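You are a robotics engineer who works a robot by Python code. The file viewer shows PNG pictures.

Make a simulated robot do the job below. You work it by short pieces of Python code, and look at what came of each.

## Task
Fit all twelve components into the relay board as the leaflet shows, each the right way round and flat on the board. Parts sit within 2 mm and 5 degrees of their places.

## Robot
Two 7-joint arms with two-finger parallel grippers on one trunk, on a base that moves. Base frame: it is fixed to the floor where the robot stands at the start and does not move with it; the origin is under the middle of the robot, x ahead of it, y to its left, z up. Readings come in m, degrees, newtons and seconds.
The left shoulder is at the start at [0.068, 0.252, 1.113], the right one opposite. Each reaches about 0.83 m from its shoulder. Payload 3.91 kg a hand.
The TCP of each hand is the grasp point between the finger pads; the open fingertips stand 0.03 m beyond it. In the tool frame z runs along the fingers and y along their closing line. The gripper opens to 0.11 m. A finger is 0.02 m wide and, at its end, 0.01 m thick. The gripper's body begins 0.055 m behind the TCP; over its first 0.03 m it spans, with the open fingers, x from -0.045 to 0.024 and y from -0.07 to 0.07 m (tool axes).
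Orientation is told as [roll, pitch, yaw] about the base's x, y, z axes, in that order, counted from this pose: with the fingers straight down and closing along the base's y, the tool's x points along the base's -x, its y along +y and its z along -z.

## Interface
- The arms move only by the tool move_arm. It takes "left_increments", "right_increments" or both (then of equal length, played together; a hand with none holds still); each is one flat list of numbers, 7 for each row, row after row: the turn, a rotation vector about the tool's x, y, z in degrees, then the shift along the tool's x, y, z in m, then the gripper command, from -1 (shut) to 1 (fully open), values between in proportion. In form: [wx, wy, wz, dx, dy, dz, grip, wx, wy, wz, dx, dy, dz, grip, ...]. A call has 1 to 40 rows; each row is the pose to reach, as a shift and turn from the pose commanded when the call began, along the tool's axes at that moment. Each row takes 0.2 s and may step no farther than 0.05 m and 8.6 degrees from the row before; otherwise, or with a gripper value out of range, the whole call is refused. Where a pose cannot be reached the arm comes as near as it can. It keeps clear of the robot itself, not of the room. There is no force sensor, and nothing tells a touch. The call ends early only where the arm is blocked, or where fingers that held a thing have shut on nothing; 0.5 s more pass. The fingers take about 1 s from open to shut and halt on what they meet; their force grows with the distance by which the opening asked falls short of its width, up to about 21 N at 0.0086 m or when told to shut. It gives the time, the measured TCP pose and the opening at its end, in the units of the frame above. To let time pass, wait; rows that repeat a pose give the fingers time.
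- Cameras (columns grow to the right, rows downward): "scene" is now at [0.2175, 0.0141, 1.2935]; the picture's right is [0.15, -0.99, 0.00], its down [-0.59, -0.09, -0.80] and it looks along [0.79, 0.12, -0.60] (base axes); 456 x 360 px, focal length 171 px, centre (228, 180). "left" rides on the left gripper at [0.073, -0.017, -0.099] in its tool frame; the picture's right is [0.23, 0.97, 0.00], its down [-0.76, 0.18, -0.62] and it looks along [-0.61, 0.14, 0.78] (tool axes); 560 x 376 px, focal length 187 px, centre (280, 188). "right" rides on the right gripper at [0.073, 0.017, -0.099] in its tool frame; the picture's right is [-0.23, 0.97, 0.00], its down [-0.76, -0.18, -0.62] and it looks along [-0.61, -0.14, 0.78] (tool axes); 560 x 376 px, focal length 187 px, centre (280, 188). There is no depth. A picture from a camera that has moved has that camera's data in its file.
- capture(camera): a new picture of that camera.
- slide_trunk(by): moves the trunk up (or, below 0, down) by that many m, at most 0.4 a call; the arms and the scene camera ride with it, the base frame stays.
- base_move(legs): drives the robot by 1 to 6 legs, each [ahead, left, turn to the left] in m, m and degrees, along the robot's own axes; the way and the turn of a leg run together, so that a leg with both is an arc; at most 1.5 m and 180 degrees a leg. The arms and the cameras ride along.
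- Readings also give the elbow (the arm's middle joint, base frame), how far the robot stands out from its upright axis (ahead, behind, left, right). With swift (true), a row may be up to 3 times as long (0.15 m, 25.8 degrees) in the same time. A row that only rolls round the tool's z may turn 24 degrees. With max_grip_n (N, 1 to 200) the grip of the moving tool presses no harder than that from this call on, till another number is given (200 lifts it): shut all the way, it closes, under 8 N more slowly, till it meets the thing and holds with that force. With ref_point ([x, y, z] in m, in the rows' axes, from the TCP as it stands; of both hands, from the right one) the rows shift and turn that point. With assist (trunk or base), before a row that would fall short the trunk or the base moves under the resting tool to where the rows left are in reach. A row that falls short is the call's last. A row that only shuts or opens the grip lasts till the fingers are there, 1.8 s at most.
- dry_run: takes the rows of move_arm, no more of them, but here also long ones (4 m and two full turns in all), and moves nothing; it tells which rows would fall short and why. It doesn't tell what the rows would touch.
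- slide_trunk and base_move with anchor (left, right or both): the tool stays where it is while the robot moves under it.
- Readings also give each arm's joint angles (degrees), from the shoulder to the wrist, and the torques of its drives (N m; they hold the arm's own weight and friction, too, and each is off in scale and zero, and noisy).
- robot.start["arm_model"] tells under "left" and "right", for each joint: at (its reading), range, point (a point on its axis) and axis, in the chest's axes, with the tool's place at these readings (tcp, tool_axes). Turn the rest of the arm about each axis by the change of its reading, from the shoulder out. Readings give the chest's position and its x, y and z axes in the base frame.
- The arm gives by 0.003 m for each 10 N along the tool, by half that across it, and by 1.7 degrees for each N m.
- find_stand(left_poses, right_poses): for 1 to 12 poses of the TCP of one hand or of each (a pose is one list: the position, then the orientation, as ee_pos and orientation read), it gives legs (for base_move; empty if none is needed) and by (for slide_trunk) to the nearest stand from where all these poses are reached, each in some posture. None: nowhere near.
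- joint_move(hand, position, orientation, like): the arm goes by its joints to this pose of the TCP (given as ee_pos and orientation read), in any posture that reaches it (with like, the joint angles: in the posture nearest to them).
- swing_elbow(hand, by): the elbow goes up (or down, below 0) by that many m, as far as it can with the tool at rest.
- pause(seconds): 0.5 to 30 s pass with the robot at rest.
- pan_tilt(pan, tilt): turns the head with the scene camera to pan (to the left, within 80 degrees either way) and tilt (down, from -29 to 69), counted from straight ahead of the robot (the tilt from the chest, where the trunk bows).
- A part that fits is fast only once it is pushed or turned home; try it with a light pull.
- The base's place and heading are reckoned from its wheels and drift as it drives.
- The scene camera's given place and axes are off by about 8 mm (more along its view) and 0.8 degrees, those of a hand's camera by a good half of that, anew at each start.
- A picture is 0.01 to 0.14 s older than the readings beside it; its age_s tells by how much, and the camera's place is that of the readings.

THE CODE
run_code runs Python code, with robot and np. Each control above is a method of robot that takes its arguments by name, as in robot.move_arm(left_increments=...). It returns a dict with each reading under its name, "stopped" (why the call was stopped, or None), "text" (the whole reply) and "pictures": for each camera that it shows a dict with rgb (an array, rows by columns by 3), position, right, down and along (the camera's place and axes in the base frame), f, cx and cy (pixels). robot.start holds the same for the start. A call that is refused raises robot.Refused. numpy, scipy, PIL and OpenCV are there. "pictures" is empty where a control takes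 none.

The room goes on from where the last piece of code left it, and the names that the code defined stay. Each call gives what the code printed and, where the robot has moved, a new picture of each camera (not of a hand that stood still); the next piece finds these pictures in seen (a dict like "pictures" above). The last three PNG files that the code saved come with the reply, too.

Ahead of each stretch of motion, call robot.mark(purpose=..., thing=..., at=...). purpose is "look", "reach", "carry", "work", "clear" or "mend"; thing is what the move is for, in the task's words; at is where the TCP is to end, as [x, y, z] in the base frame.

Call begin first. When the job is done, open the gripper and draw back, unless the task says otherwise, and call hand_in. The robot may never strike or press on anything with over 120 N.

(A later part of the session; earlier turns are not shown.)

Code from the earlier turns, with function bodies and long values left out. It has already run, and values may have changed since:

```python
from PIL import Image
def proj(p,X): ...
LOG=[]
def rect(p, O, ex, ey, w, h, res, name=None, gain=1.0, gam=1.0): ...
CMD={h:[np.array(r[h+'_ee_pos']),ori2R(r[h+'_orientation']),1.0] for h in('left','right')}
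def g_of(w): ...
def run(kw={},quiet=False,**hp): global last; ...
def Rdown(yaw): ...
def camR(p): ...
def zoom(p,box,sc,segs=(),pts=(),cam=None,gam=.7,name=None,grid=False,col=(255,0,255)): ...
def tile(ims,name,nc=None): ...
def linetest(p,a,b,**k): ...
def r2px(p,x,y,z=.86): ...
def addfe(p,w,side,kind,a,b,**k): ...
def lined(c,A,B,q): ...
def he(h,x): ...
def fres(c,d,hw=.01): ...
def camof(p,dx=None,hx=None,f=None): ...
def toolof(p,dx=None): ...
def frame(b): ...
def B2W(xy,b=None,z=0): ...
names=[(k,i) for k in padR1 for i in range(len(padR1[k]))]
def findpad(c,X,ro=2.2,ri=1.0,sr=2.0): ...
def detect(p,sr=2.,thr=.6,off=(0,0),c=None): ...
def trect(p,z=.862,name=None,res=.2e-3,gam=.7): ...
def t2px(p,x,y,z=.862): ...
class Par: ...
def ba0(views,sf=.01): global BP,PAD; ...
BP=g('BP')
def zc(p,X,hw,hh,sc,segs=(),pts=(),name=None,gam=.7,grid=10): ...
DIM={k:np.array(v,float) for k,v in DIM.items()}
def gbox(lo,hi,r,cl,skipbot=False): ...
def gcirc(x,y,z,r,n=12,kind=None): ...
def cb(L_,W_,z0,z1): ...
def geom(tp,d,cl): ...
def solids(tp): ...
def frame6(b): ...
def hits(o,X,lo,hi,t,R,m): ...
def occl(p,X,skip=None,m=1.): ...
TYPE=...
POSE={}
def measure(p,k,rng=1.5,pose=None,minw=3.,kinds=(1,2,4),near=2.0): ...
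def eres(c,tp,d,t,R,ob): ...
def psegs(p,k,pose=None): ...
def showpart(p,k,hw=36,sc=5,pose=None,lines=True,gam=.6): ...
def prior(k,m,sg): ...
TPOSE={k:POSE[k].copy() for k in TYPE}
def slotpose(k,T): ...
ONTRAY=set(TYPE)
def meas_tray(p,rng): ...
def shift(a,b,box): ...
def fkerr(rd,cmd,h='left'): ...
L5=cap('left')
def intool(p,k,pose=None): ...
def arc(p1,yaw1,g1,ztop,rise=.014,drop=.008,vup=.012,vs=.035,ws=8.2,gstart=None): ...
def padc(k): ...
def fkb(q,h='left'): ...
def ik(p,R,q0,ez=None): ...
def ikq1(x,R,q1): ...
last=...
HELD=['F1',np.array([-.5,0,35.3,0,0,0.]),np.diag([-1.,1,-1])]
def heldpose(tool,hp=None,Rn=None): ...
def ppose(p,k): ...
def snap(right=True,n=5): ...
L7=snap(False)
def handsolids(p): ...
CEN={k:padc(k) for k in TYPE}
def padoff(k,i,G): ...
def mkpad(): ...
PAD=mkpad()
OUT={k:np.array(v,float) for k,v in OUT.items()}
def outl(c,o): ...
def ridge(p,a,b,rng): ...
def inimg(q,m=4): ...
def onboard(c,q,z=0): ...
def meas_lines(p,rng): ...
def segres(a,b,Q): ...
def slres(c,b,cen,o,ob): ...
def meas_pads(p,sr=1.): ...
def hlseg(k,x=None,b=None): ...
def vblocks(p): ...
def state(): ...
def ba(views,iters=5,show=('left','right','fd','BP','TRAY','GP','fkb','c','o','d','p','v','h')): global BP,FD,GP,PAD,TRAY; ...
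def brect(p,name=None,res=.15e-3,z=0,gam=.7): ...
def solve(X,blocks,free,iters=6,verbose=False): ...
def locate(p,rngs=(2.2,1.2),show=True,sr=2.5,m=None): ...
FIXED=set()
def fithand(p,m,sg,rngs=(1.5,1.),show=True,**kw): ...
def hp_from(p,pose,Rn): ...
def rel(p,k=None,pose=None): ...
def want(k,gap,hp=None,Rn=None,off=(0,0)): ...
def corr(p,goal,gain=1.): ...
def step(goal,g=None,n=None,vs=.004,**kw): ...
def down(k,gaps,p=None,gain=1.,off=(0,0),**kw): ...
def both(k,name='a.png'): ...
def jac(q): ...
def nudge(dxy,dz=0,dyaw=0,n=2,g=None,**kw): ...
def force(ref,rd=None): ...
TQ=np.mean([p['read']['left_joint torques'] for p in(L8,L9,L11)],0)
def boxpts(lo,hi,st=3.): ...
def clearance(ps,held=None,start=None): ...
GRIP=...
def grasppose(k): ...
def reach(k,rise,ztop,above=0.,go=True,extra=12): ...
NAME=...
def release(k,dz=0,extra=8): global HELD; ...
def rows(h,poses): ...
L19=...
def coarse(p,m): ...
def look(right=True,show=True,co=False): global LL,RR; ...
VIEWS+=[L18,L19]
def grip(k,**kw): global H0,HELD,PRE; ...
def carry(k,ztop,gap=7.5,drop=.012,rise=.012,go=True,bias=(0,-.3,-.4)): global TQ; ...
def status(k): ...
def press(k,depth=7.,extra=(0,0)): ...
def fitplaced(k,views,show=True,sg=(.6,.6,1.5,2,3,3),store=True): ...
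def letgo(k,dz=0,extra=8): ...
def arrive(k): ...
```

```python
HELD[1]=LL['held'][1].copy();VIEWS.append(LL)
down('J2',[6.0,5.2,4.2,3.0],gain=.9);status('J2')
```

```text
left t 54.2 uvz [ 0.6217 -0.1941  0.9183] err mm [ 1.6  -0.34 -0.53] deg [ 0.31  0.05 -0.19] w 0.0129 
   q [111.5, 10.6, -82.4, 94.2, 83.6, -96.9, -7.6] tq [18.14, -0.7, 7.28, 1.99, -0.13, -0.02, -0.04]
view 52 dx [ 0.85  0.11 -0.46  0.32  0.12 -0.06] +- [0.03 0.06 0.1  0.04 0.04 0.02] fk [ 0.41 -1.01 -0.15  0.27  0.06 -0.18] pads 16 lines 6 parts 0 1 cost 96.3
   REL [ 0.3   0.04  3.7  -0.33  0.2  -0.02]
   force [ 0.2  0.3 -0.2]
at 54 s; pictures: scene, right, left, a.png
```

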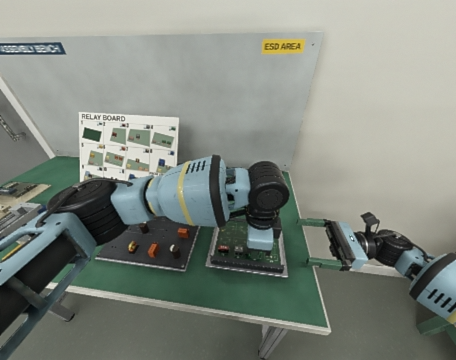

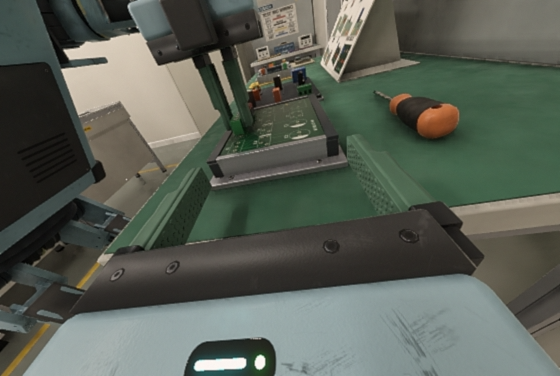

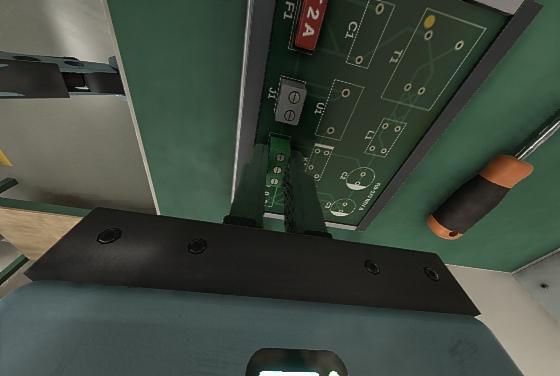

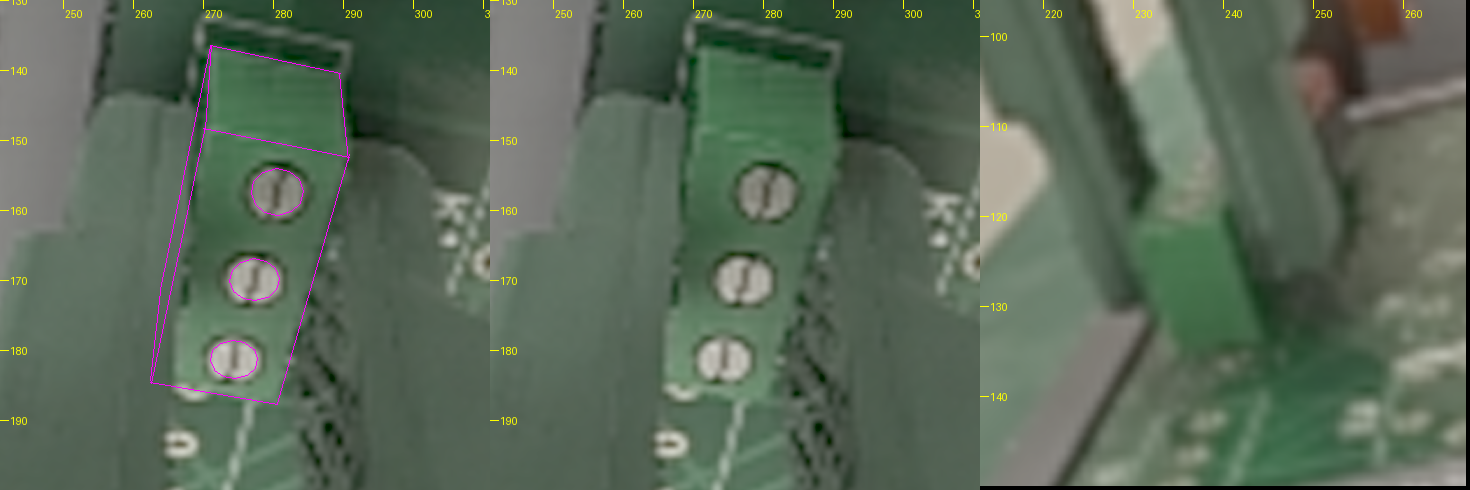

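```python
press('J2',5)
if rel(LL)[2]<.5:
    letgo('J2',4.2)
    if reach('J3',.017,.95): arrive('J3')
```

```text
left t 55.0 uvz [ 0.6195 -0.193   0.9161] err mm [-0.54  0.54  5.97] deg [ 0.11 -0.15 -0.29] w 0.0129 
   q [111.1, 10.8, -82.5, 94.5, 83.1, -96.5, -7.5] tq [13.51, -0.59, 4.2, 1.91, -0.25, 0.16, -0.01]
view 54 dx [ 0.32  0.14  4.62  0.1  -0.08 -0.02] +- [0.03 0.05 0.1  0.04 0.04 0.02] fk [-0.65  0.2   4.98  0.05 -0.14 -0.2 ] pads 15 lines 6 parts 0 1 cost 103.9
   REL [ 0.12 -0.4   0.07 -0.12 -0.03  0.03]
   force [-0.1  1.4 10.2]
left t 55.9 uvz [ 0.6207 -0.1942  0.9135] err mm [ 0.69 -0.71 -0.83] deg [ 0.11 -0.15 -0.29] w 0.0211 
   q [111.0, 10.9, -82.5, 94.7, 83.0, -96.4, -7.4] tq [17.83, -0.54, 7.24, 2.15, -0.06, -0.14, -0.03]
view 56 dx [ 0.32  0.52 -0.68  0.05 -0.03 -0.02] +- [0.03 0.05 0.07 0.04 0.04 0.02] fk [-0.29 -0.52 -0.57  0.01 -0.13 -0.2 ] pads 17 lines 6 parts 0 1 cost 109.4
J2 placed [ 0.01 -0.45  0.    0.    0.   -0.43] +- [0.07 0.06 0.02 0.05 0.05 0.34]
clearance [('J2', 3.1), ('rail', 5.6), ('J3', 5.6), ('U1', 16.4)]
14 every row is in reach
left t 59.1 uvz [0.7285 0.0109 0.8972] err mm [-0.06  0.35 -0.27] deg [-0.1   0.1  -0.06] w 0.0268 
   q [107.5, 33.6, -77.7, 86.4, 80.4, -95.5, 51.0] tq [18.94, -0.17, 7.07, 2.55, -0.11, -0.03, -0.04]
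view 58 dx [ 0.13  0.17 -0.92  0.06  0.15 -0.06] +- [0.02 0.03 0.04 0.02 0.04 0.01] fk [-0.58  0.19 -0.62 -0.03  0.15 -0.1 ] pads 2 lines 1 parts 7 0 cost 118.2
part in tool [-0.37 -0.2  35.47]
at 59 s; pictures: scene, left, a.png, b.png, c.png
```

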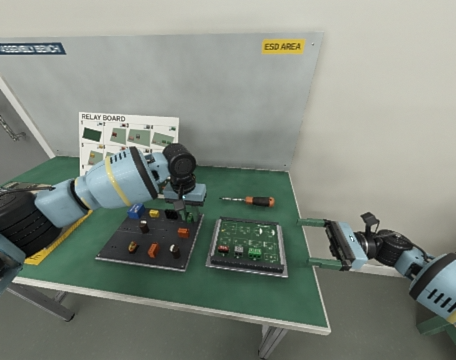

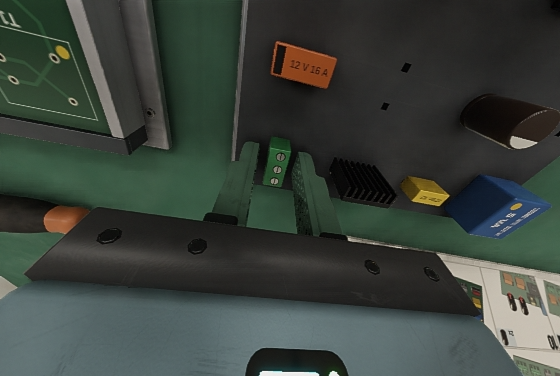

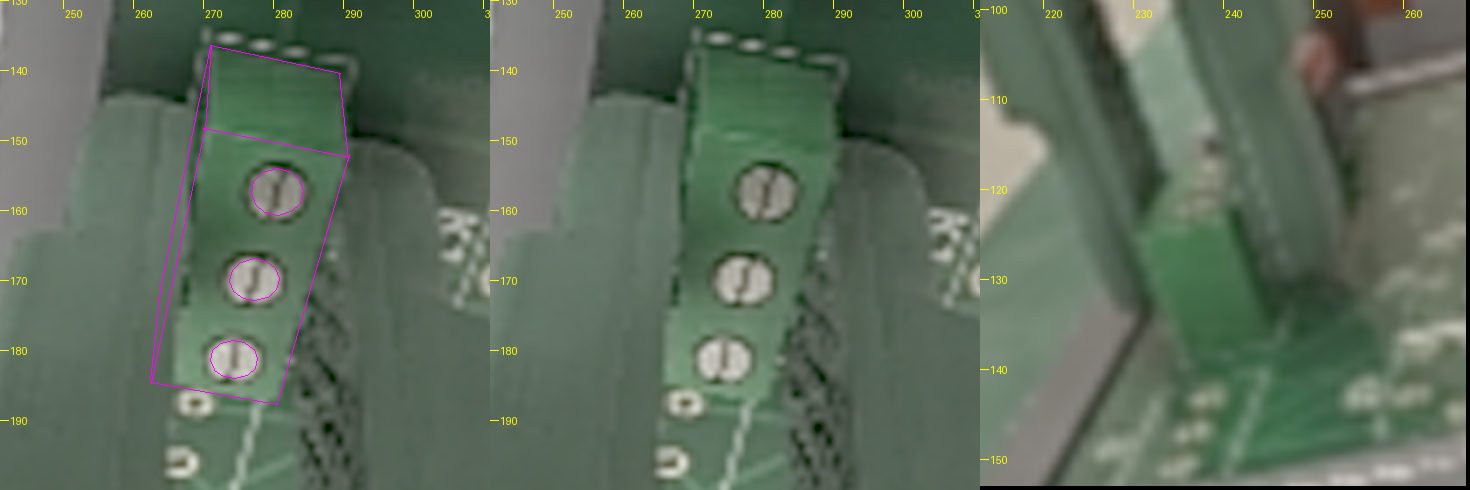

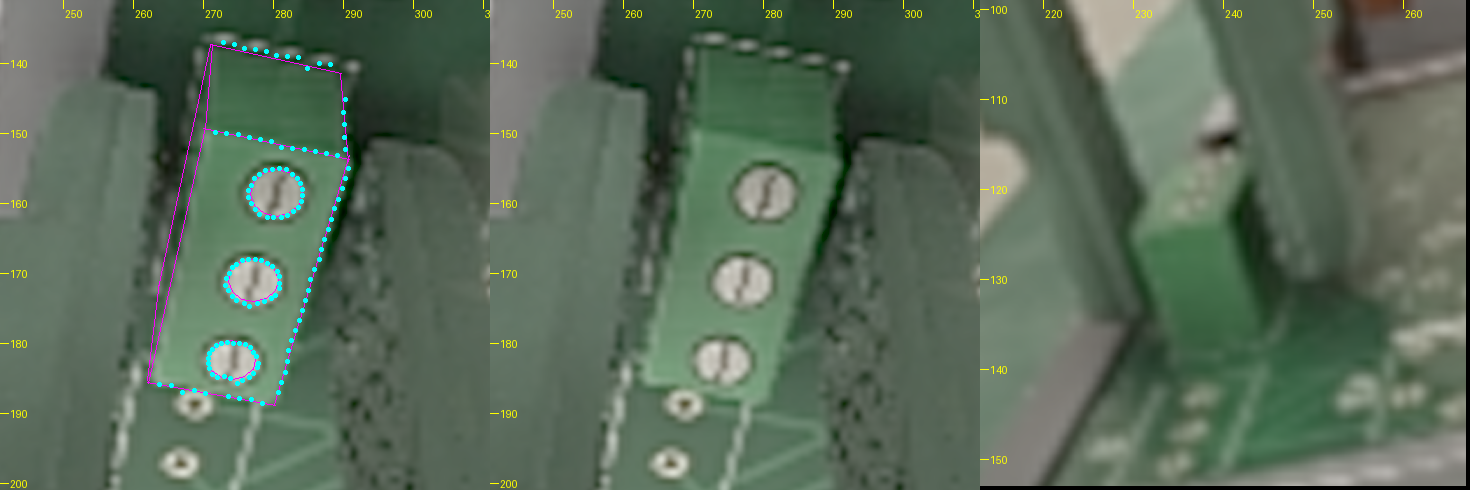

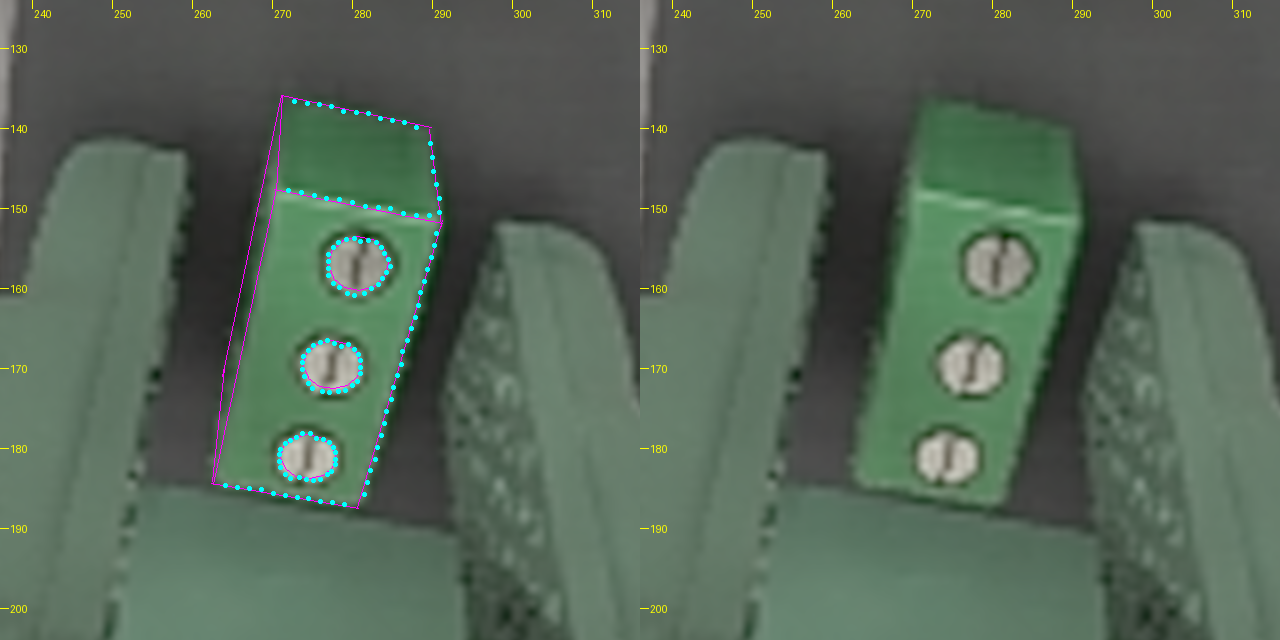

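```python
def grip(k,yc=-.1,sg=None,**kw):
    global HELD,PRE,H0
    PRE=LL;t,y=grasppose(k);p0,Rc,_=CMD['left'];e=intool(LL,k)[0];goal=p0+Rc[:,1]*e[1]*.8
    run(left=([(goal,Rc,g_of((GRIP[k][2]+7)*1e-3))] if abs(e[1])>.0008 else [])+[(goal,Rc,-1.)],**kw)
    Rn=np.round(Rdown(y).T@frame6(TPOSE[k])[1]);ONTRAY.discard(k);HELD=[k,np.array([0,0,GRIP[k][1]+30.,0,0,0]),Rn];look(False,co=True)
    h0=hp_from(LL,frame6(TPOSE[k]),Rn);print('from tray',h0.round(2),'pre',hp_from(PRE,frame6(TPOSE[k]),Rn).round(2));h0[1]=yc;h0[3]=0
    if TYPE[k]!='cap': h0[5]=0
    H0=h0.copy();HELD[1]=fithand(LL,h0,sg or [1,.25,.08,.15,.2,.3 if TYPE[k]!='cap' else 2],rngs=(2,1.3,1.)).copy()
    tile([showpart(LL,k,35,7,gam=.6),showpart(LL,k,35,7,gam=.6,lines=False),showpart(PRE,k,35,7,gam=.6,lines=False)],'b.png')
def top(p,k,z,pose=None,hw=22,res=.1,gam=.7):
    t,R=pose or ppose(p,k);im=rect(camof(p),t+R@np.array([-hw,hw*.7,z])*1e-3,R[:,0],-R[:,1],2*hw*1e-3,1.4*hw*1e-3,res*1e-3)
    return Image.fromarray((255*(np.clip(im,0,255)/255)**gam).astype(np.uint8))
tile([top(p,'C1',19.5) for p in(LL,L7,L19)]+[top(p,'L1',25) for p in(L5,L7,L19)],'c.png',3)
ba(VIEWS,4,('left','BP','TRAY'))
grip('J3')
if abs(last['left_width']-.0131)<.001: carry('J3',.955,bias=(.2,.5,-.6))
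```

```text
cost 1111.626376489301
left [-4.19  3.37  6.71 -0.35  0.07  0.37] +- [0.2  0.15 0.42 0.04 0.04 0.08] 
BP [ 656.87 -173.96  878.59   -0.91] +- [0.73 0.7  0.8  0.07] 
TRAY [667.81  73.68 861.29  -0.92  61.99] +- [0.71 0.7  0.8  0.07 0.04] 
left t 59.7 uvz [0.7284 0.0109 0.8972] err mm [-0.18  0.46 -0.27] deg [-0.1   0.1  -0.06] w 0.0131 
   q [107.5, 33.6, -77.7, 86.4, 80.4, -95.5, 51.0] tq [19.14, 0.19, 7.35, 2.21, -0.06, -0.08, -0.04]
view 59 dx [-0.08  0.49 -0.89  0.15  0.02 -0.05] +- [0.02 0.03 0.03 0.01 0.04 0.01] fk [-0.67  0.34 -0.61 -0.03  0.15 -0.09] pads 2 lines 1 parts 6 0 cost 110.9
from tray [-0.3  -0.32 35.26  0.15 -0.02 -0.06] pre [-0.34 -0.23 35.38  0.1  -0.16 -0.05]
in hand [-0.34 -0.18 35.26 -0.   -0.04 -0.09] +- [0.08 0.07 0.08 0.14 0.18 0.22] n 110 cost 17.8
clearance [('rail', 7.0), ('J2', 8.8), ('J1', 18.3), ('U1', 23.0)]
15 every row is in reach
left t 63.1 uvz [ 0.6203 -0.2367  0.9213] err mm [ 0.64 -0.   -0.66] deg [-0.14 -0.    0.1 ] w 0.0131 
   q [112.1, 3.6, -82.7, 87.6, 83.2, -96.4, -7.0] tq [18.21, -1.23, 7.19, 1.8, -0.1, -0.14, 0.01]
view 60 dx [ 0.89  0.51 -0.49 -0.12  0.18  0.16] +- [0.04 0.06 0.12 0.05 0.05 0.02] fk [-0.   -0.32 -0.58 -0.17  0.05  0.09] pads 14 lines 6 parts 0 2 cost 74.5
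   REL [ 0.05  0.57  7.61 -0.18 -0.13  0.16]
in hand [-0.28 -0.15 35.25  0.   -0.05 -0.03] +- [0.08 0.07 0.08 0.14 0.18 0.22] n 111 cost 19.1
   REL [-0.01  0.61  7.63 -0.19 -0.13  0.11]
at 63 s; pictures: scene, right, left, c.png, b.png, a.png
```

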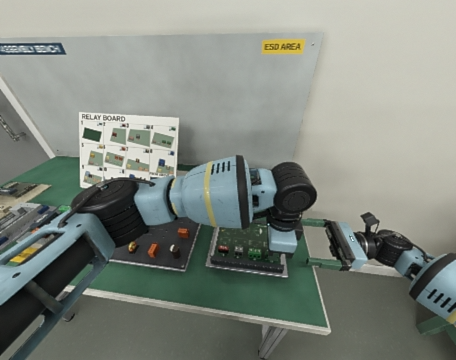

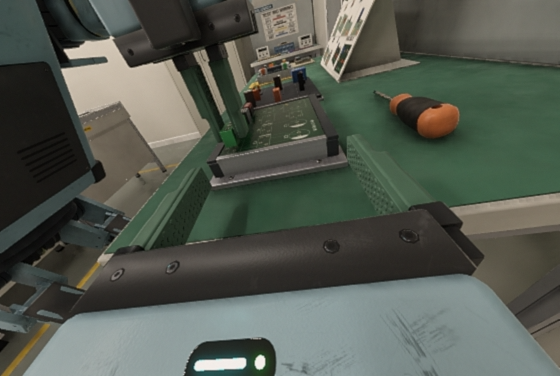

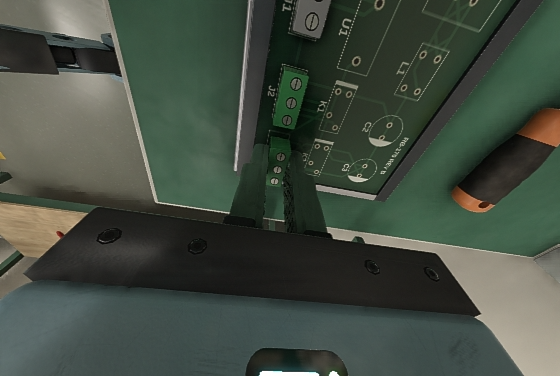

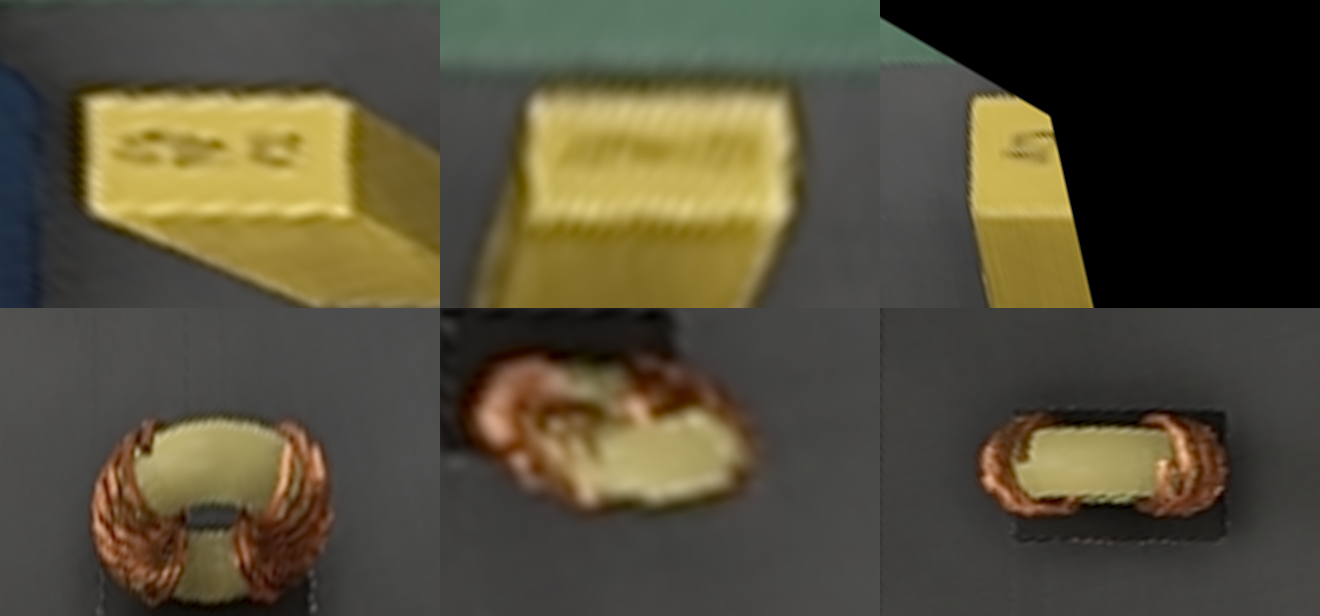

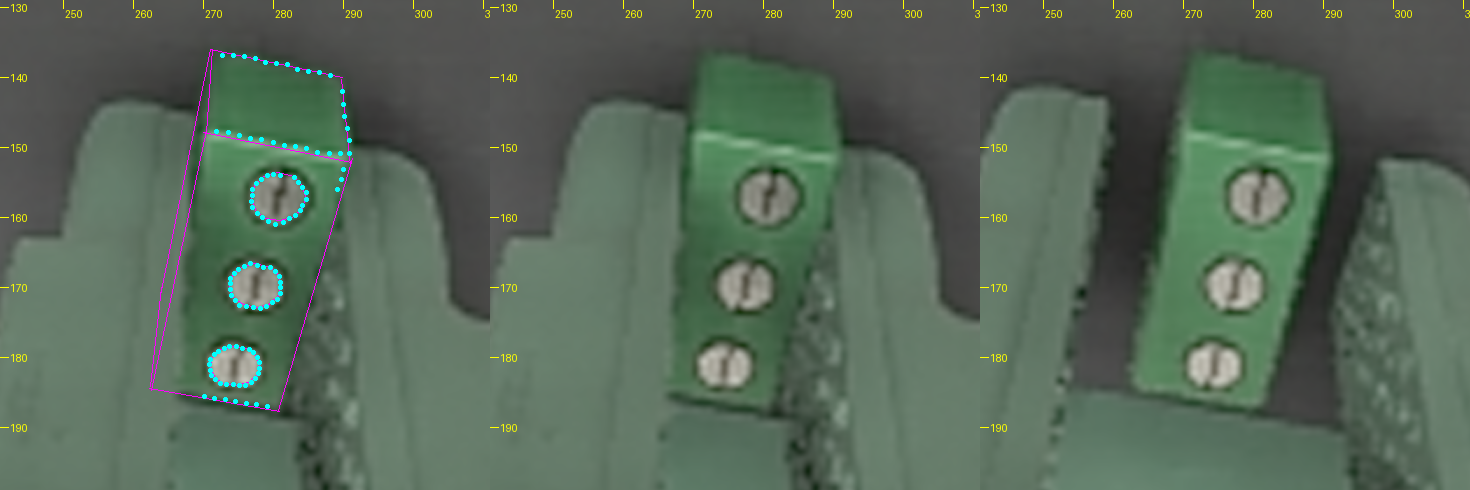

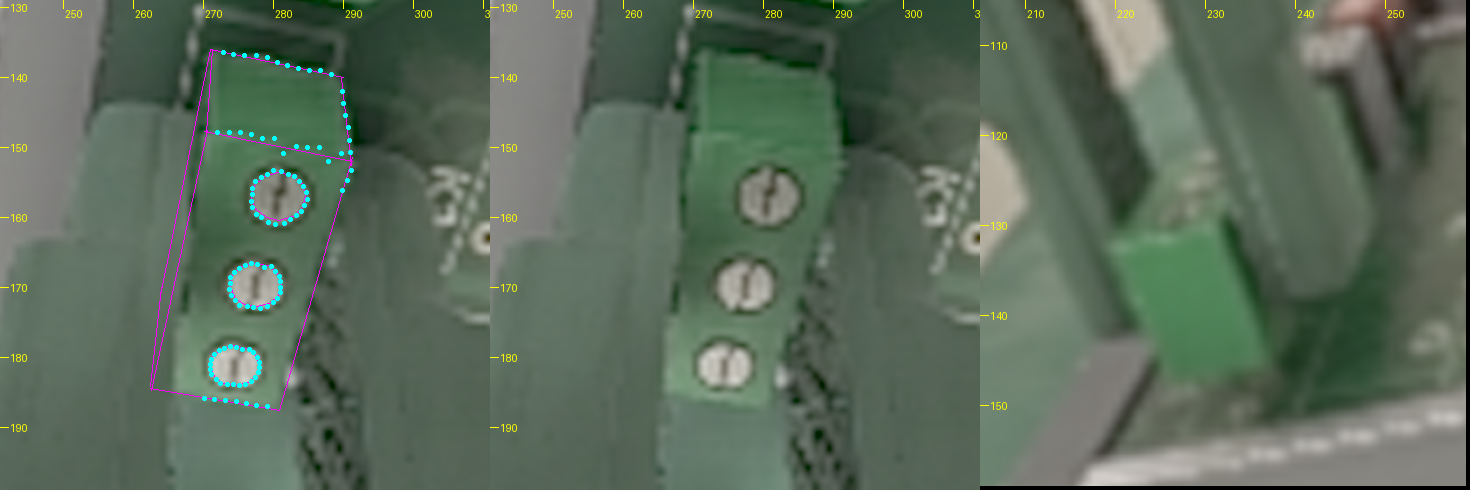

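```python
def insert(k,gain=.9,off=(0,0)):
    HELD[1]=LL['held'][1].copy();VIEWS.append(LL);g0=rel(LL)[2]
    down(k,[min(g0-.4,6.6),5.4,4.1,2.7],gain=gain,off=off);status(k);return rel(LL)[2]<4.0
if insert('J3'):
    press('J3',5)
    if rel(LL)[2]<.5: letgo('J3',4.4)
p=LOG[58]
tile([zoom(p,(398,170,452,210),12,gam=1),zoom(LOG[59],(398,170,452,210),12,gam=1),top(p,'C1',19.5,hw=15,res=.05,gam=1.6).rotate(180),top(L19,'C1',19.5,hw=15,res=.05,gam=1.3).rotate(180)],'c.png',2)
```

```text
left t 64.3 uvz [ 0.6203 -0.2368  0.9167] err mm [ 1.24 -0.07 -0.29] deg [-0.25  0.27  0.19] w 0.0131 
   q [111.7, 3.6, -83.0, 87.8, 82.8, -96.2, -6.8] tq [17.82, -1.65, 7.14, 1.66, -0.14, -0.12, -0.04]
view 62 dx [ 0.73  0.8   0.27 -0.21  0.45  0.31] +- [0.04 0.06 0.12 0.05 0.05 0.02] fk [ 0.09  0.02  0.03 -0.23  0.26  0.19] pads 14 lines 5 parts 0 2 cost 77.7
   REL [-0.27 -0.25  3.41 -0.28 -0.11  0.16]
   force [-0.1  0.3  0.6]
left t 65.2 uvz [ 0.6187 -0.2369  0.9147] err mm [-0.55  0.19  6.13] deg [-0.05  0.27  0.19] w 0.0131 
   q [111.4, 3.5, -83.2, 87.5, 82.5, -96.1, -7.0] tq [12.8, -1.0, 3.42, 0.78, -0.49, 0.29, -0.03]
view 64 dx [ 0.37  0.81  6.19 -0.06  0.42  0.31] +- [0.04 0.05 0.12 0.05 0.05 0.02] fk [-0.86 -0.13  5.45 -0.05  0.25  0.19] pads 14 lines 5 parts 0 2 cost 83.4
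   REL [-0.09 -0.34  0.92 -0.25  0.05  0.16]
   force [-2.1  2.1 13.4]
at 65 s; pictures: scene, right, left, a.png, c.png
```

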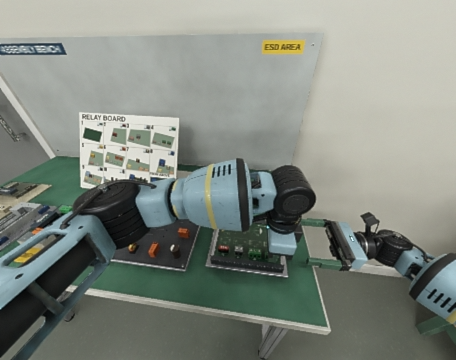

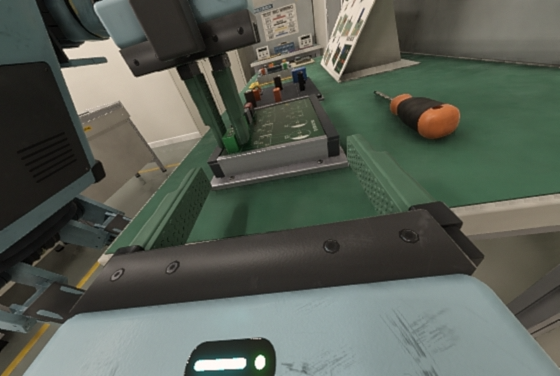

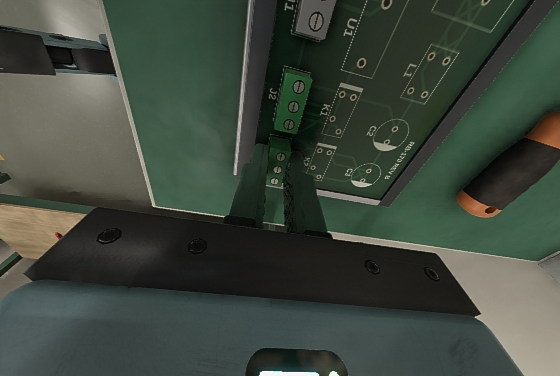

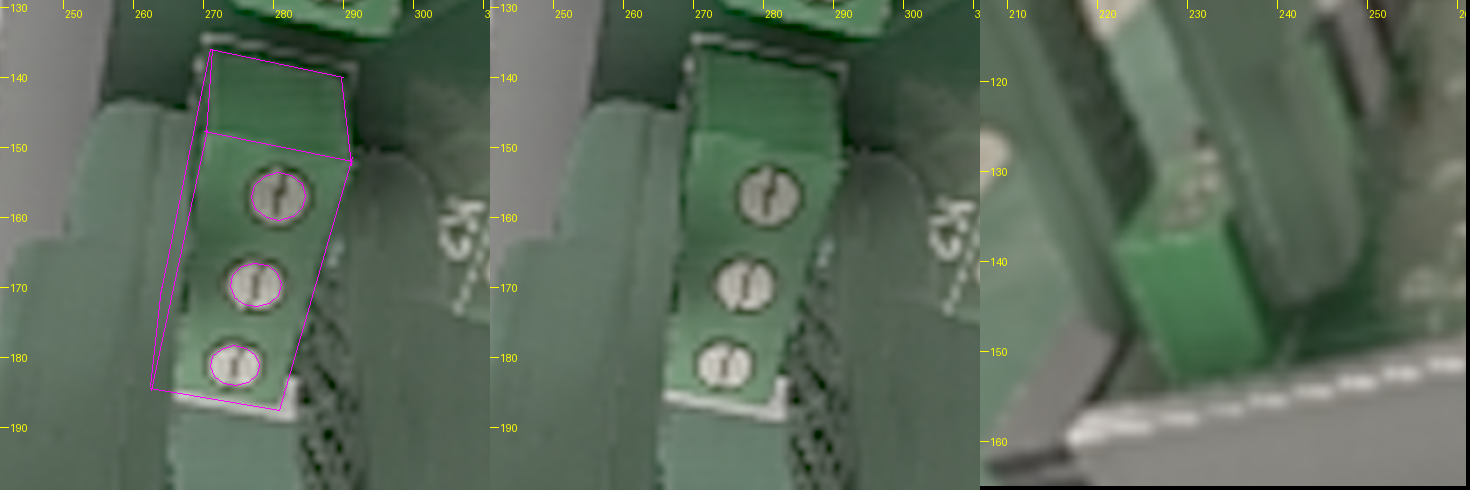

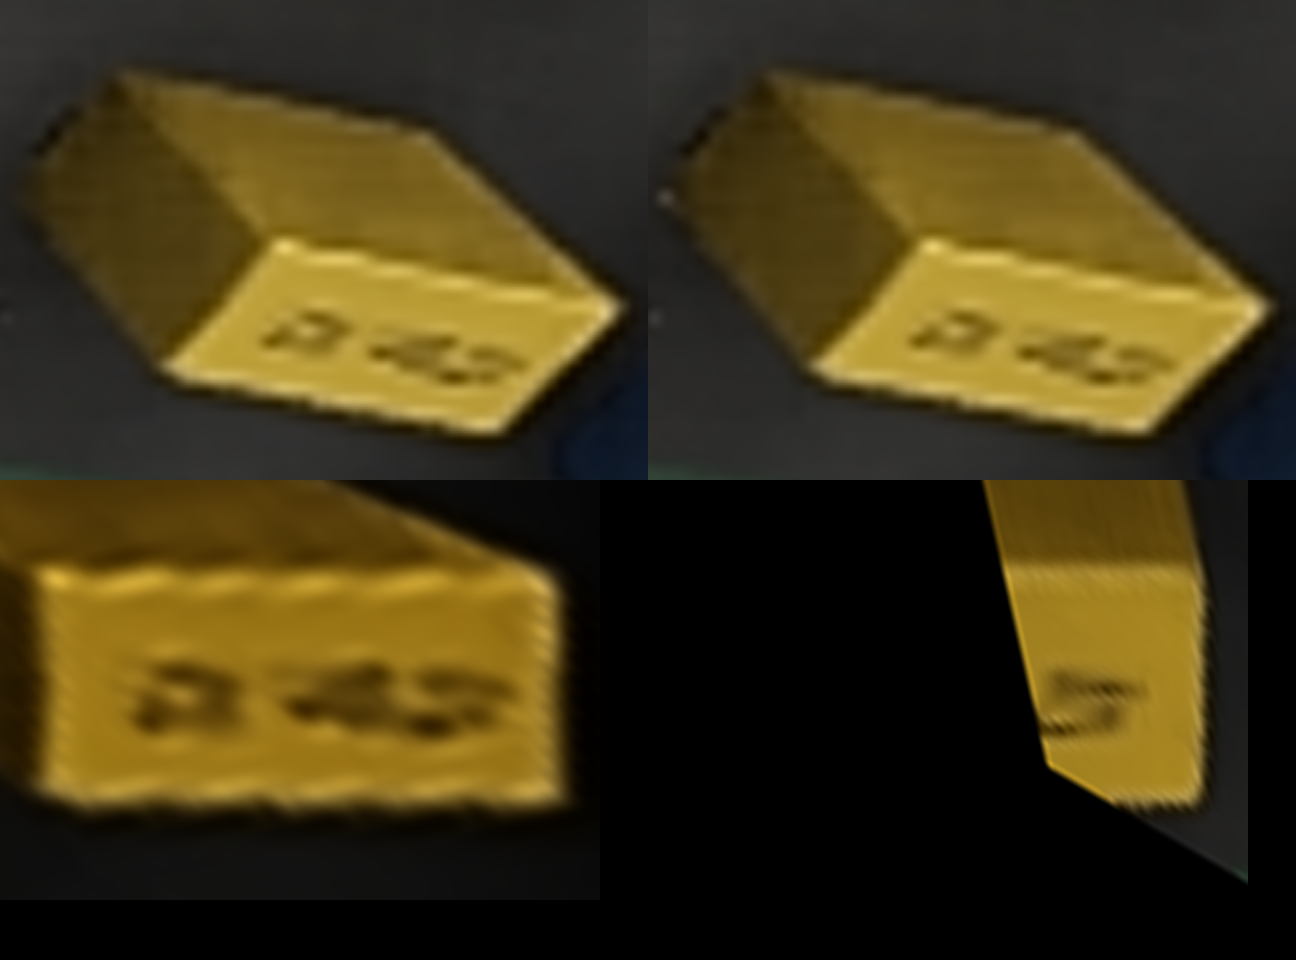

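```python
def resid(p):
    c=camof(p)
    print({names[i]:tuple((proj(c,B2W(PAD[i]))-q).round(2).tolist()) for i,q in p['pads'].items()})
    for k,ob in p['SL'].items():
        e=slres(c,BP,CEN[k],OUT[TYPE[k]],ob);print(k,[(int(i),round(float(e[ob[0]==i].mean()),2),int((ob[0]==i).sum())) for i in np.unique(ob[0])])
resid(LL)
for p in(LOG[54],LOG[64]):
    v=('v',p['id']);X=state();X[v]=p['dx'].copy();sd,c=solve(X,[prior(v,p['fk'],[3,3,3,1,1,1])]+vblocks(p),[v]);print(X[v].round(2),sd[v].round(2),p['dx'].round(2))
for i in(49,50,52,54,59,60,62,64):
    p=LOG[i];h=p['held'][1].copy();print(i,end=' ');fithand(p,h,[2,.3,3,.1,.1,.3],rngs=(1.,1.));p['held'][1]=h
brect(LL,'b.png')
tile([zoom(LOG[i],(205,110,265,170),8,grid=10) for i in(61,63,65)],'a.png')
```

```text
{('L1', 0): (-0.15, 0.27), ('L1', 1): (-0.08, 0.25), ('L1', 2): (-0.18, 0.27), ('L1', 3): (-0.12, 0.24), ('C2', 0): (-0.13, 0.13), ('C3', 0): (-0.08, 0.01), ('U1', 1): (-0.09, 0.43), ('K1', 0): (0.01, 0.12), ('K1', 1): (-0.01, 0.12), ('K1', 2): (0.1, -0.24), ('K1', 3): (0.08, -0.06), ('K2', 0): (-0.0, -0.03), ('K2', 1): (0.05, -0.07), ('K2', 2): (0.08, -0.36)}
T1 [(0, -0.04, 2), (1, -0.02, 13), (3, 0.11, 23)]
U1 [(0, -0.03, 16), (1, 0.03, 32), (3, 0.13, 11)]
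K2 [(0, -0.15, 1), (1, 0.07, 8)]
L1 [(0, -0.08, 9), (1, -0.03, 17), (2, -0.15, 10), (3, -0.29, 8)]
K1 [(0, -0.05, 9), (1, 0.12, 13), (3, -0.48, 6)]
[ 0.14  0.1   4.8   0.02 -0.1  -0.07] [0.03 0.06 0.09 0.05 0.04 0.02] [ 0.32  0.14  4.62  0.1  -0.08 -0.02]
[ 0.37  0.82  6.56 -0.07  0.59  0.29] [0.05 0.08 0.15 0.07 0.07 0.03] [ 0.37  0.81  6.19 -0.06  0.42  0.31]
49 in hand [-1.03 -0.14 35.99 -0.03 -0.1  -0.02] +- [0.22 0.08 0.37 0.1  0.1  0.22] n 107 cost 15.6
50 in hand [-0.89 -0.16 35.8  -0.05  0.   -0.08] +- [0.22 0.08 0.37 0.1  0.1  0.22] n 108 cost 13.8
52 in hand [-0.81 -0.17 35.65 -0.05 -0.   -0.07] +- [0.21 0.08 0.37 0.1  0.1  0.22] n 108 cost 13.3
54 in hand [-0.76 -0.2  35.6  -0.05 -0.   -0.05] +- [0.3  0.09 0.47 0.1  0.1  0.23] n 106 cost 20.0
59 in hand [-0.4  -0.17 35.37 -0.   -0.04 -0.13] +- [0.22 0.08 0.38 0.1  0.1  0.22] n 110 cost 17.6
60 in hand [-0.06 -0.21 34.87  0.01 -0.05 -0.01] +- [0.22 0.08 0.37 0.1  0.1  0.22] n 112 cost 19.1
62 in hand [-0.19 -0.17 35.05  0.   -0.04  0.03] +- [0.21 0.08 0.36 0.1  0.1  0.22] n 112 cost 16.5
64 in hand [ 0.03 -0.23 34.58 -0.01 -0.06  0.07] +- [0.26 0.09 0.44 0.1  0.1  0.22] n 108 cost 17.7
at 65 s; pictures: b.png, a.png
```

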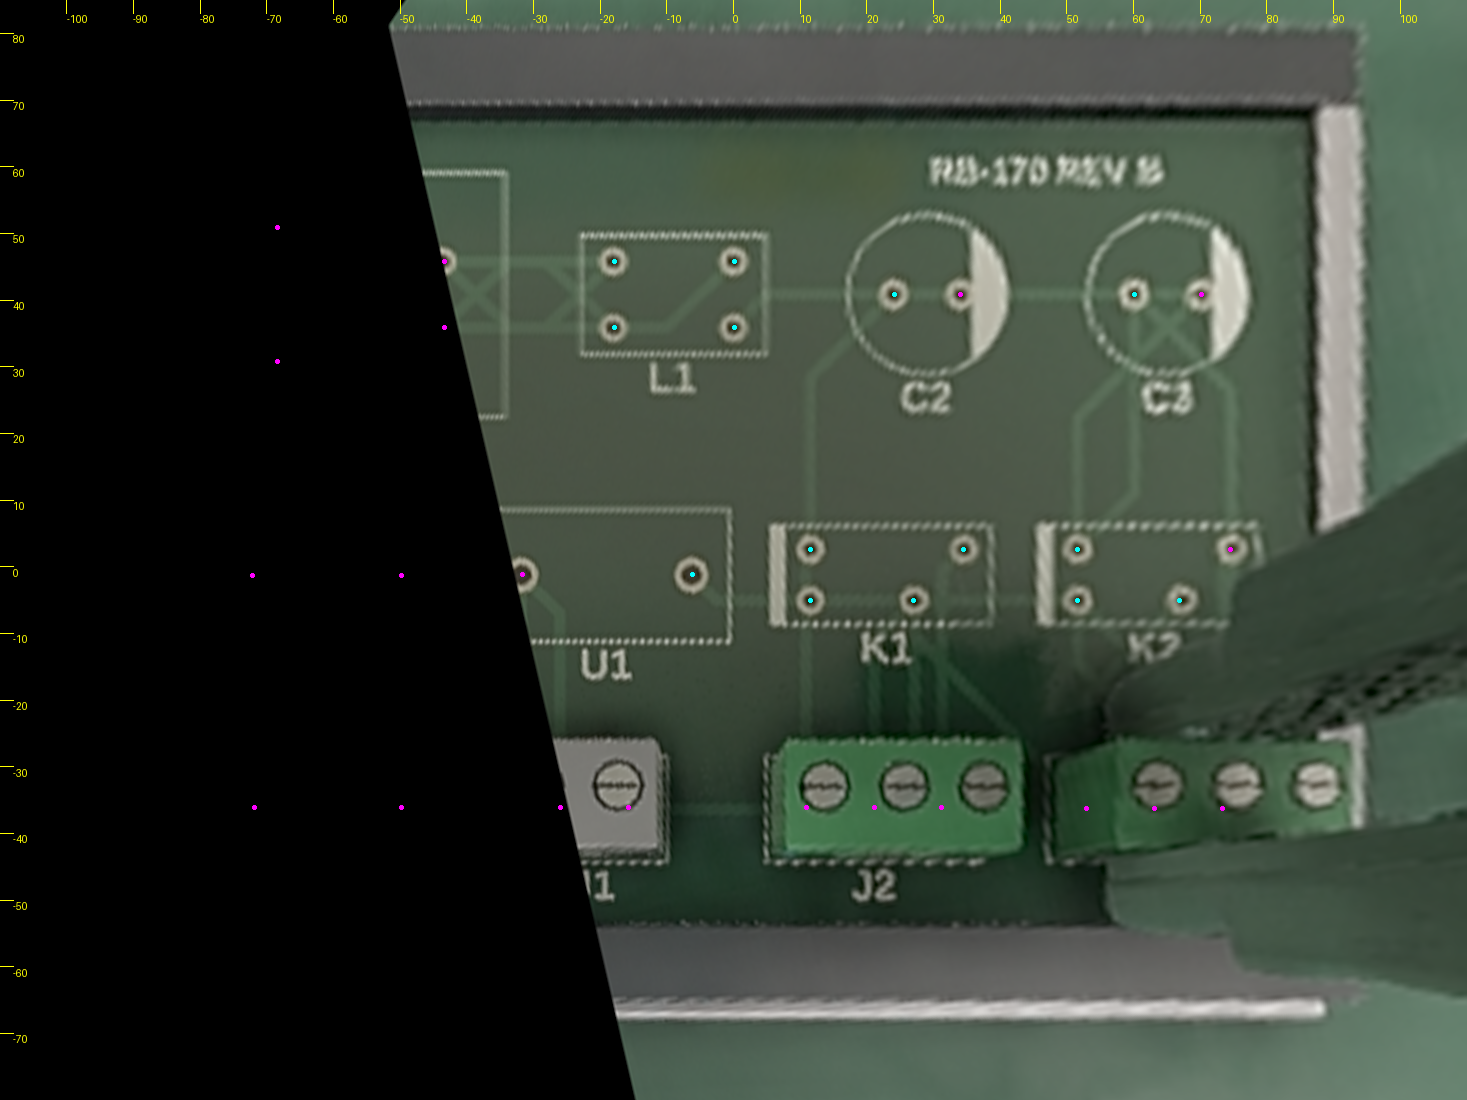

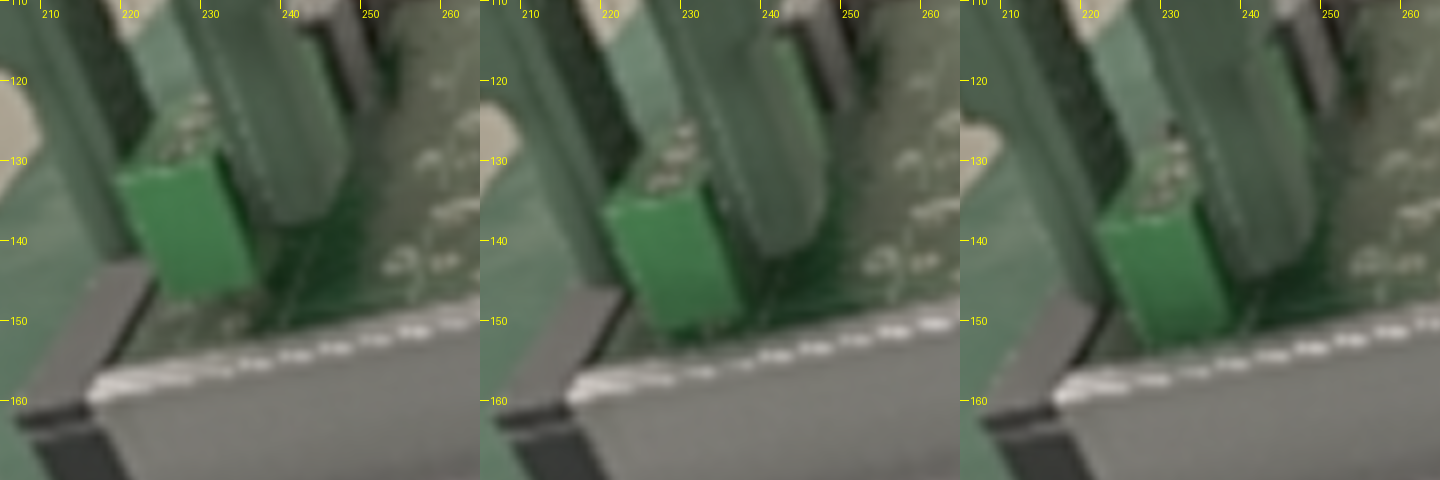

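```python
for i in(37,41,54,62,64):
    if not any(p is LOG[i] for p in VIEWS): VIEWS.append(LOG[i])
ba(VIEWS,6,('left','BP','TRAY','GP','o','c','fkb'))
for i in(20,26,41,54,60,62,64):
    p=LOG[i];p.setdefault('placed',[]);d=p['dx'].copy();print(i,'BA ',rel(p).round(2),(p['dx']-p['fk']).round(2))
    locate(p,(1.1,),show=False,m=p['fk']);print('   loc',rel(p).round(2),(p['dx']-p['fk']).round(2))
for i,k in((36,'J1'),(49,'J2'),(59,'J3')):
    p=LOG[i];locate(p,(1.1,),show=False,m=p['fk']);print(k,hp_from(p,frame6(TPOSE[k]),p['held'][2]).round(2),(p['dx']-p['fk']).round(2))
resid(LOG[64])
```

```text
cost 1256.6820678587922
left [-4.08  3.5   6.5  -0.32  0.08  0.42] +- [0.19 0.14 0.41 0.04 0.04 0.07] 
BP [ 656.45 -174.1   878.93   -0.99] +- [0.7  0.7  0.79 0.06] 
TRAY [667.71  73.61 861.7   -0.99  61.99] +- [0.71 0.7  0.8  0.06 0.04] 
GP [ 12.45  10.14   4.99   9.02   4.98 -11.53   3.98  11.47   3.83   5.07   5.05  11.14  12.72  10.99] +- [0.02 0.05 0.03 0.02 0.02 0.06 0.07 0.08 0.02 0.03 0.07 0.02 0.03 0.05] 
('c', 'T1') [-55.8   40.82] +- [0.03 0.03] 
('c', 'C1') [-60.91  -1.25] +- [0.03 0.03] 
('c', 'U1') [-18.89  -1.21] +- [0.03 0.03] 
('c', 'J3') [ 63.22 -36.2 ] +- [0.05 0.04] 
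('c', 'J2') [ 21.09 -36.18] +- [0.04 0.04] 
('c', 'C2') [29.14 40.8 ] +- [0.05 0.04] 
('c', 'F1') [-60.8  -36.15] +- [0.04 0.04] 
('c', 'K2') [63.2  -1.22] +- [0.05 0.03] 
('c', 'J1') [-20.82 -36.18] +- [0.04 0.04] 
('c', 'L1') [-8.9  40.81] +- [0.03 0.03] 
('c', 'K1') [23.12 -1.22] +- [0.05 0.03] 
('c', 'C3') [65.16 40.76] +- [0.05 0.04] 
('o', 'tr') [21.85 18.31 -0.03] +- [0.01 0.01 0.03] 
('o', 'yel') [13.95  6.88 -0.03] +- [0.02 0.01 0.02] 
('o', 'fuse') [14.77  6.98 -0.05] +- [0.04 0.03 0.05] 
('o', 'choke') [13.72  8.91 -0.03] +- [0.01 0.01 0.02] 
('o', 'hs') [18.32  9.89 -0.13] +- [0.02 0.01 0.03] 
('o', 'relay') [15.56  7.36 -0.04] +- [0.07 0.01 0.02] 
('o', 'green') [16.32  7.96 -0.15] +- [0.04 0.03 0.04] 
('o', 'grey') [10.66  7.95 -0.11] +- [0.05 0.04 0.06] 
fkb [ 1.04  0.06 -0.05 -0.04 -0.04  0.01] +- [0.67 0.67 0.67 0.03 0.03 0.05] 
20 BA  [ 0.47  0.74 -0.66  0.11 -0.07 -0.25] [ 0.44  2.29 -0.06 -0.04  0.05 -0.04]
   loc [ 0.72 -0.08 -0.24  0.16 -0.02 -0.28] [-0.41  2.03  0.37  0.01  0.01 -0.06]
26 BA  [-0.1   0.83 -0.61  0.21 -0.11 -0.13] [ 0.56 -0.57 -0.74 -0.08  0.07  0.08]
   loc [ 0.2   0.03 -0.22  0.26 -0.04 -0.12] [-0.28 -0.9  -0.34 -0.02  0.02  0.09]
41 BA  [ 0.39  0.03 -0.17  0.09  0.11 -0.09] [-0.16  0.71 -0.01  0.09 -0.02 -0.12]
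   loc [ 0.38  0.04 -0.2   0.11  0.08 -0.1 ] [-0.17  0.74 -0.04  0.06 -0.04 -0.12]
54 BA  [ 0.25 -0.34 -0.13 -0.05 -0.05  0.03] [ 0.36 -0.37 -0.11  0.02 -0.01  0.12]
   loc [ 0.24 -0.34 -0.13 -0.04 -0.06  0.02] [ 0.36 -0.36 -0.11  0.02 -0.01  0.12]
60 BA  [ 0.08  0.59  7.35 -0.15 -0.09  0.14] [0.36 0.59 0.16 0.09 0.09 0.03]
   loc [ 0.08  0.61  7.29 -0.13 -0.09  0.14] [0.37 0.59 0.1  0.09 0.07 0.03]
62 BA  [-0.17 -0.24  3.07 -0.21 -0.06  0.2 ] [0.12 0.52 0.25 0.06 0.11 0.08]
   loc [-0.17 -0.22  3.03 -0.2  -0.06  0.2 ] [0.14 0.52 0.2  0.06 0.1  0.08]
64 BA  [-0.02 -0.36  0.63 -0.19  0.07  0.18] [0.69 0.72 0.8  0.02 0.11 0.07]
   loc [-0.02 -0.34  0.6  -0.19  0.08  0.19] [0.71 0.71 0.77 0.02 0.11 0.07]
J1 [ 0.28  0.31 35.45  0.19  0.07 -0.37] [ 1.18  0.13 -0.53 -0.07 -0.01 -0.04]
J2 [ 0.53 -0.65 35.8   0.12 -0.05 -0.05] [ 0.73 -0.54  0.18 -0.05  0.05  0.02]
J3 [-0.17 -0.33 35.07  0.18 -0.02 -0.  ] [ 0.54 -0.02 -0.05  0.21 -0.14  0.03]
{('L1', 0): (-0.09, 0.14), ('L1', 1): (-0.06, 0.12), ('L1', 2): (-0.07, 0.11), ('L1', 3): (-0.05, 0.08), ('C2', 0): (-0.05, 0.05), ('C3', 0): (-0.01, -0.02), ('U1', 1): (-0.03, 0.19), ('K1', 0): (0.01, 0.04), ('K1', 1): (0.0, 0.05), ('K1', 2): (0.02, -0.03), ('K1', 3): (0.04, 0.01), ('K2', 0): (-0.03, 0.03), ('K2', 1): (0.04, -0.0), ('K2', 2): (0.01, -0.1)}
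T1 [(0, -0.03, 3), (1, -0.01, 13), (3, 0.05, 23)]
U1 [(0, -0.02, 16), (1, 0.01, 32), (3, 0.05, 11)]
K2 [(0, -0.03, 2), (1, 0.01, 8)]
L1 [(0, -0.03, 9), (1, -0.0, 17), (2, -0.03, 10), (3, -0.1, 8)]
K1 [(0, -0.0, 8), (1, 0.0, 12), (3, -0.04, 5)]
at 65 s; pictures: none, as the robot has not moved
```

```python
nudge([0,.5],-3.5,-.15,n=2);status('J3')
```

```text
left t 65.8 uvz [ 0.6188 -0.2371  0.9147] err mm [-1.   -0.02  9.63] deg [-0.06  0.07 -0.16] w 0.0131 
   q [111.4, 3.3, -83.2, 87.3, 82.4, -96.1, -7.4] tq [11.87, -0.41, 1.64, 1.33, -0.44, 0.5, -0.13]
view 66 dx [-0.6   0.45  9.74 -0.02  0.29  0.02] +- [0.04 0.05 0.1  0.05 0.05 0.02] fk [-1.43 -0.29  9.2  -0.04  0.1  -0.1 ] pads 14 lines 5 parts 0 2 cost 42.8
   REL [ 0.12 -0.25  0.63 -0.12  0.08 -0.2 ]
   force [-1.9  2.9 17.8]
at 66 s; pictures: scene, right, a.png
```

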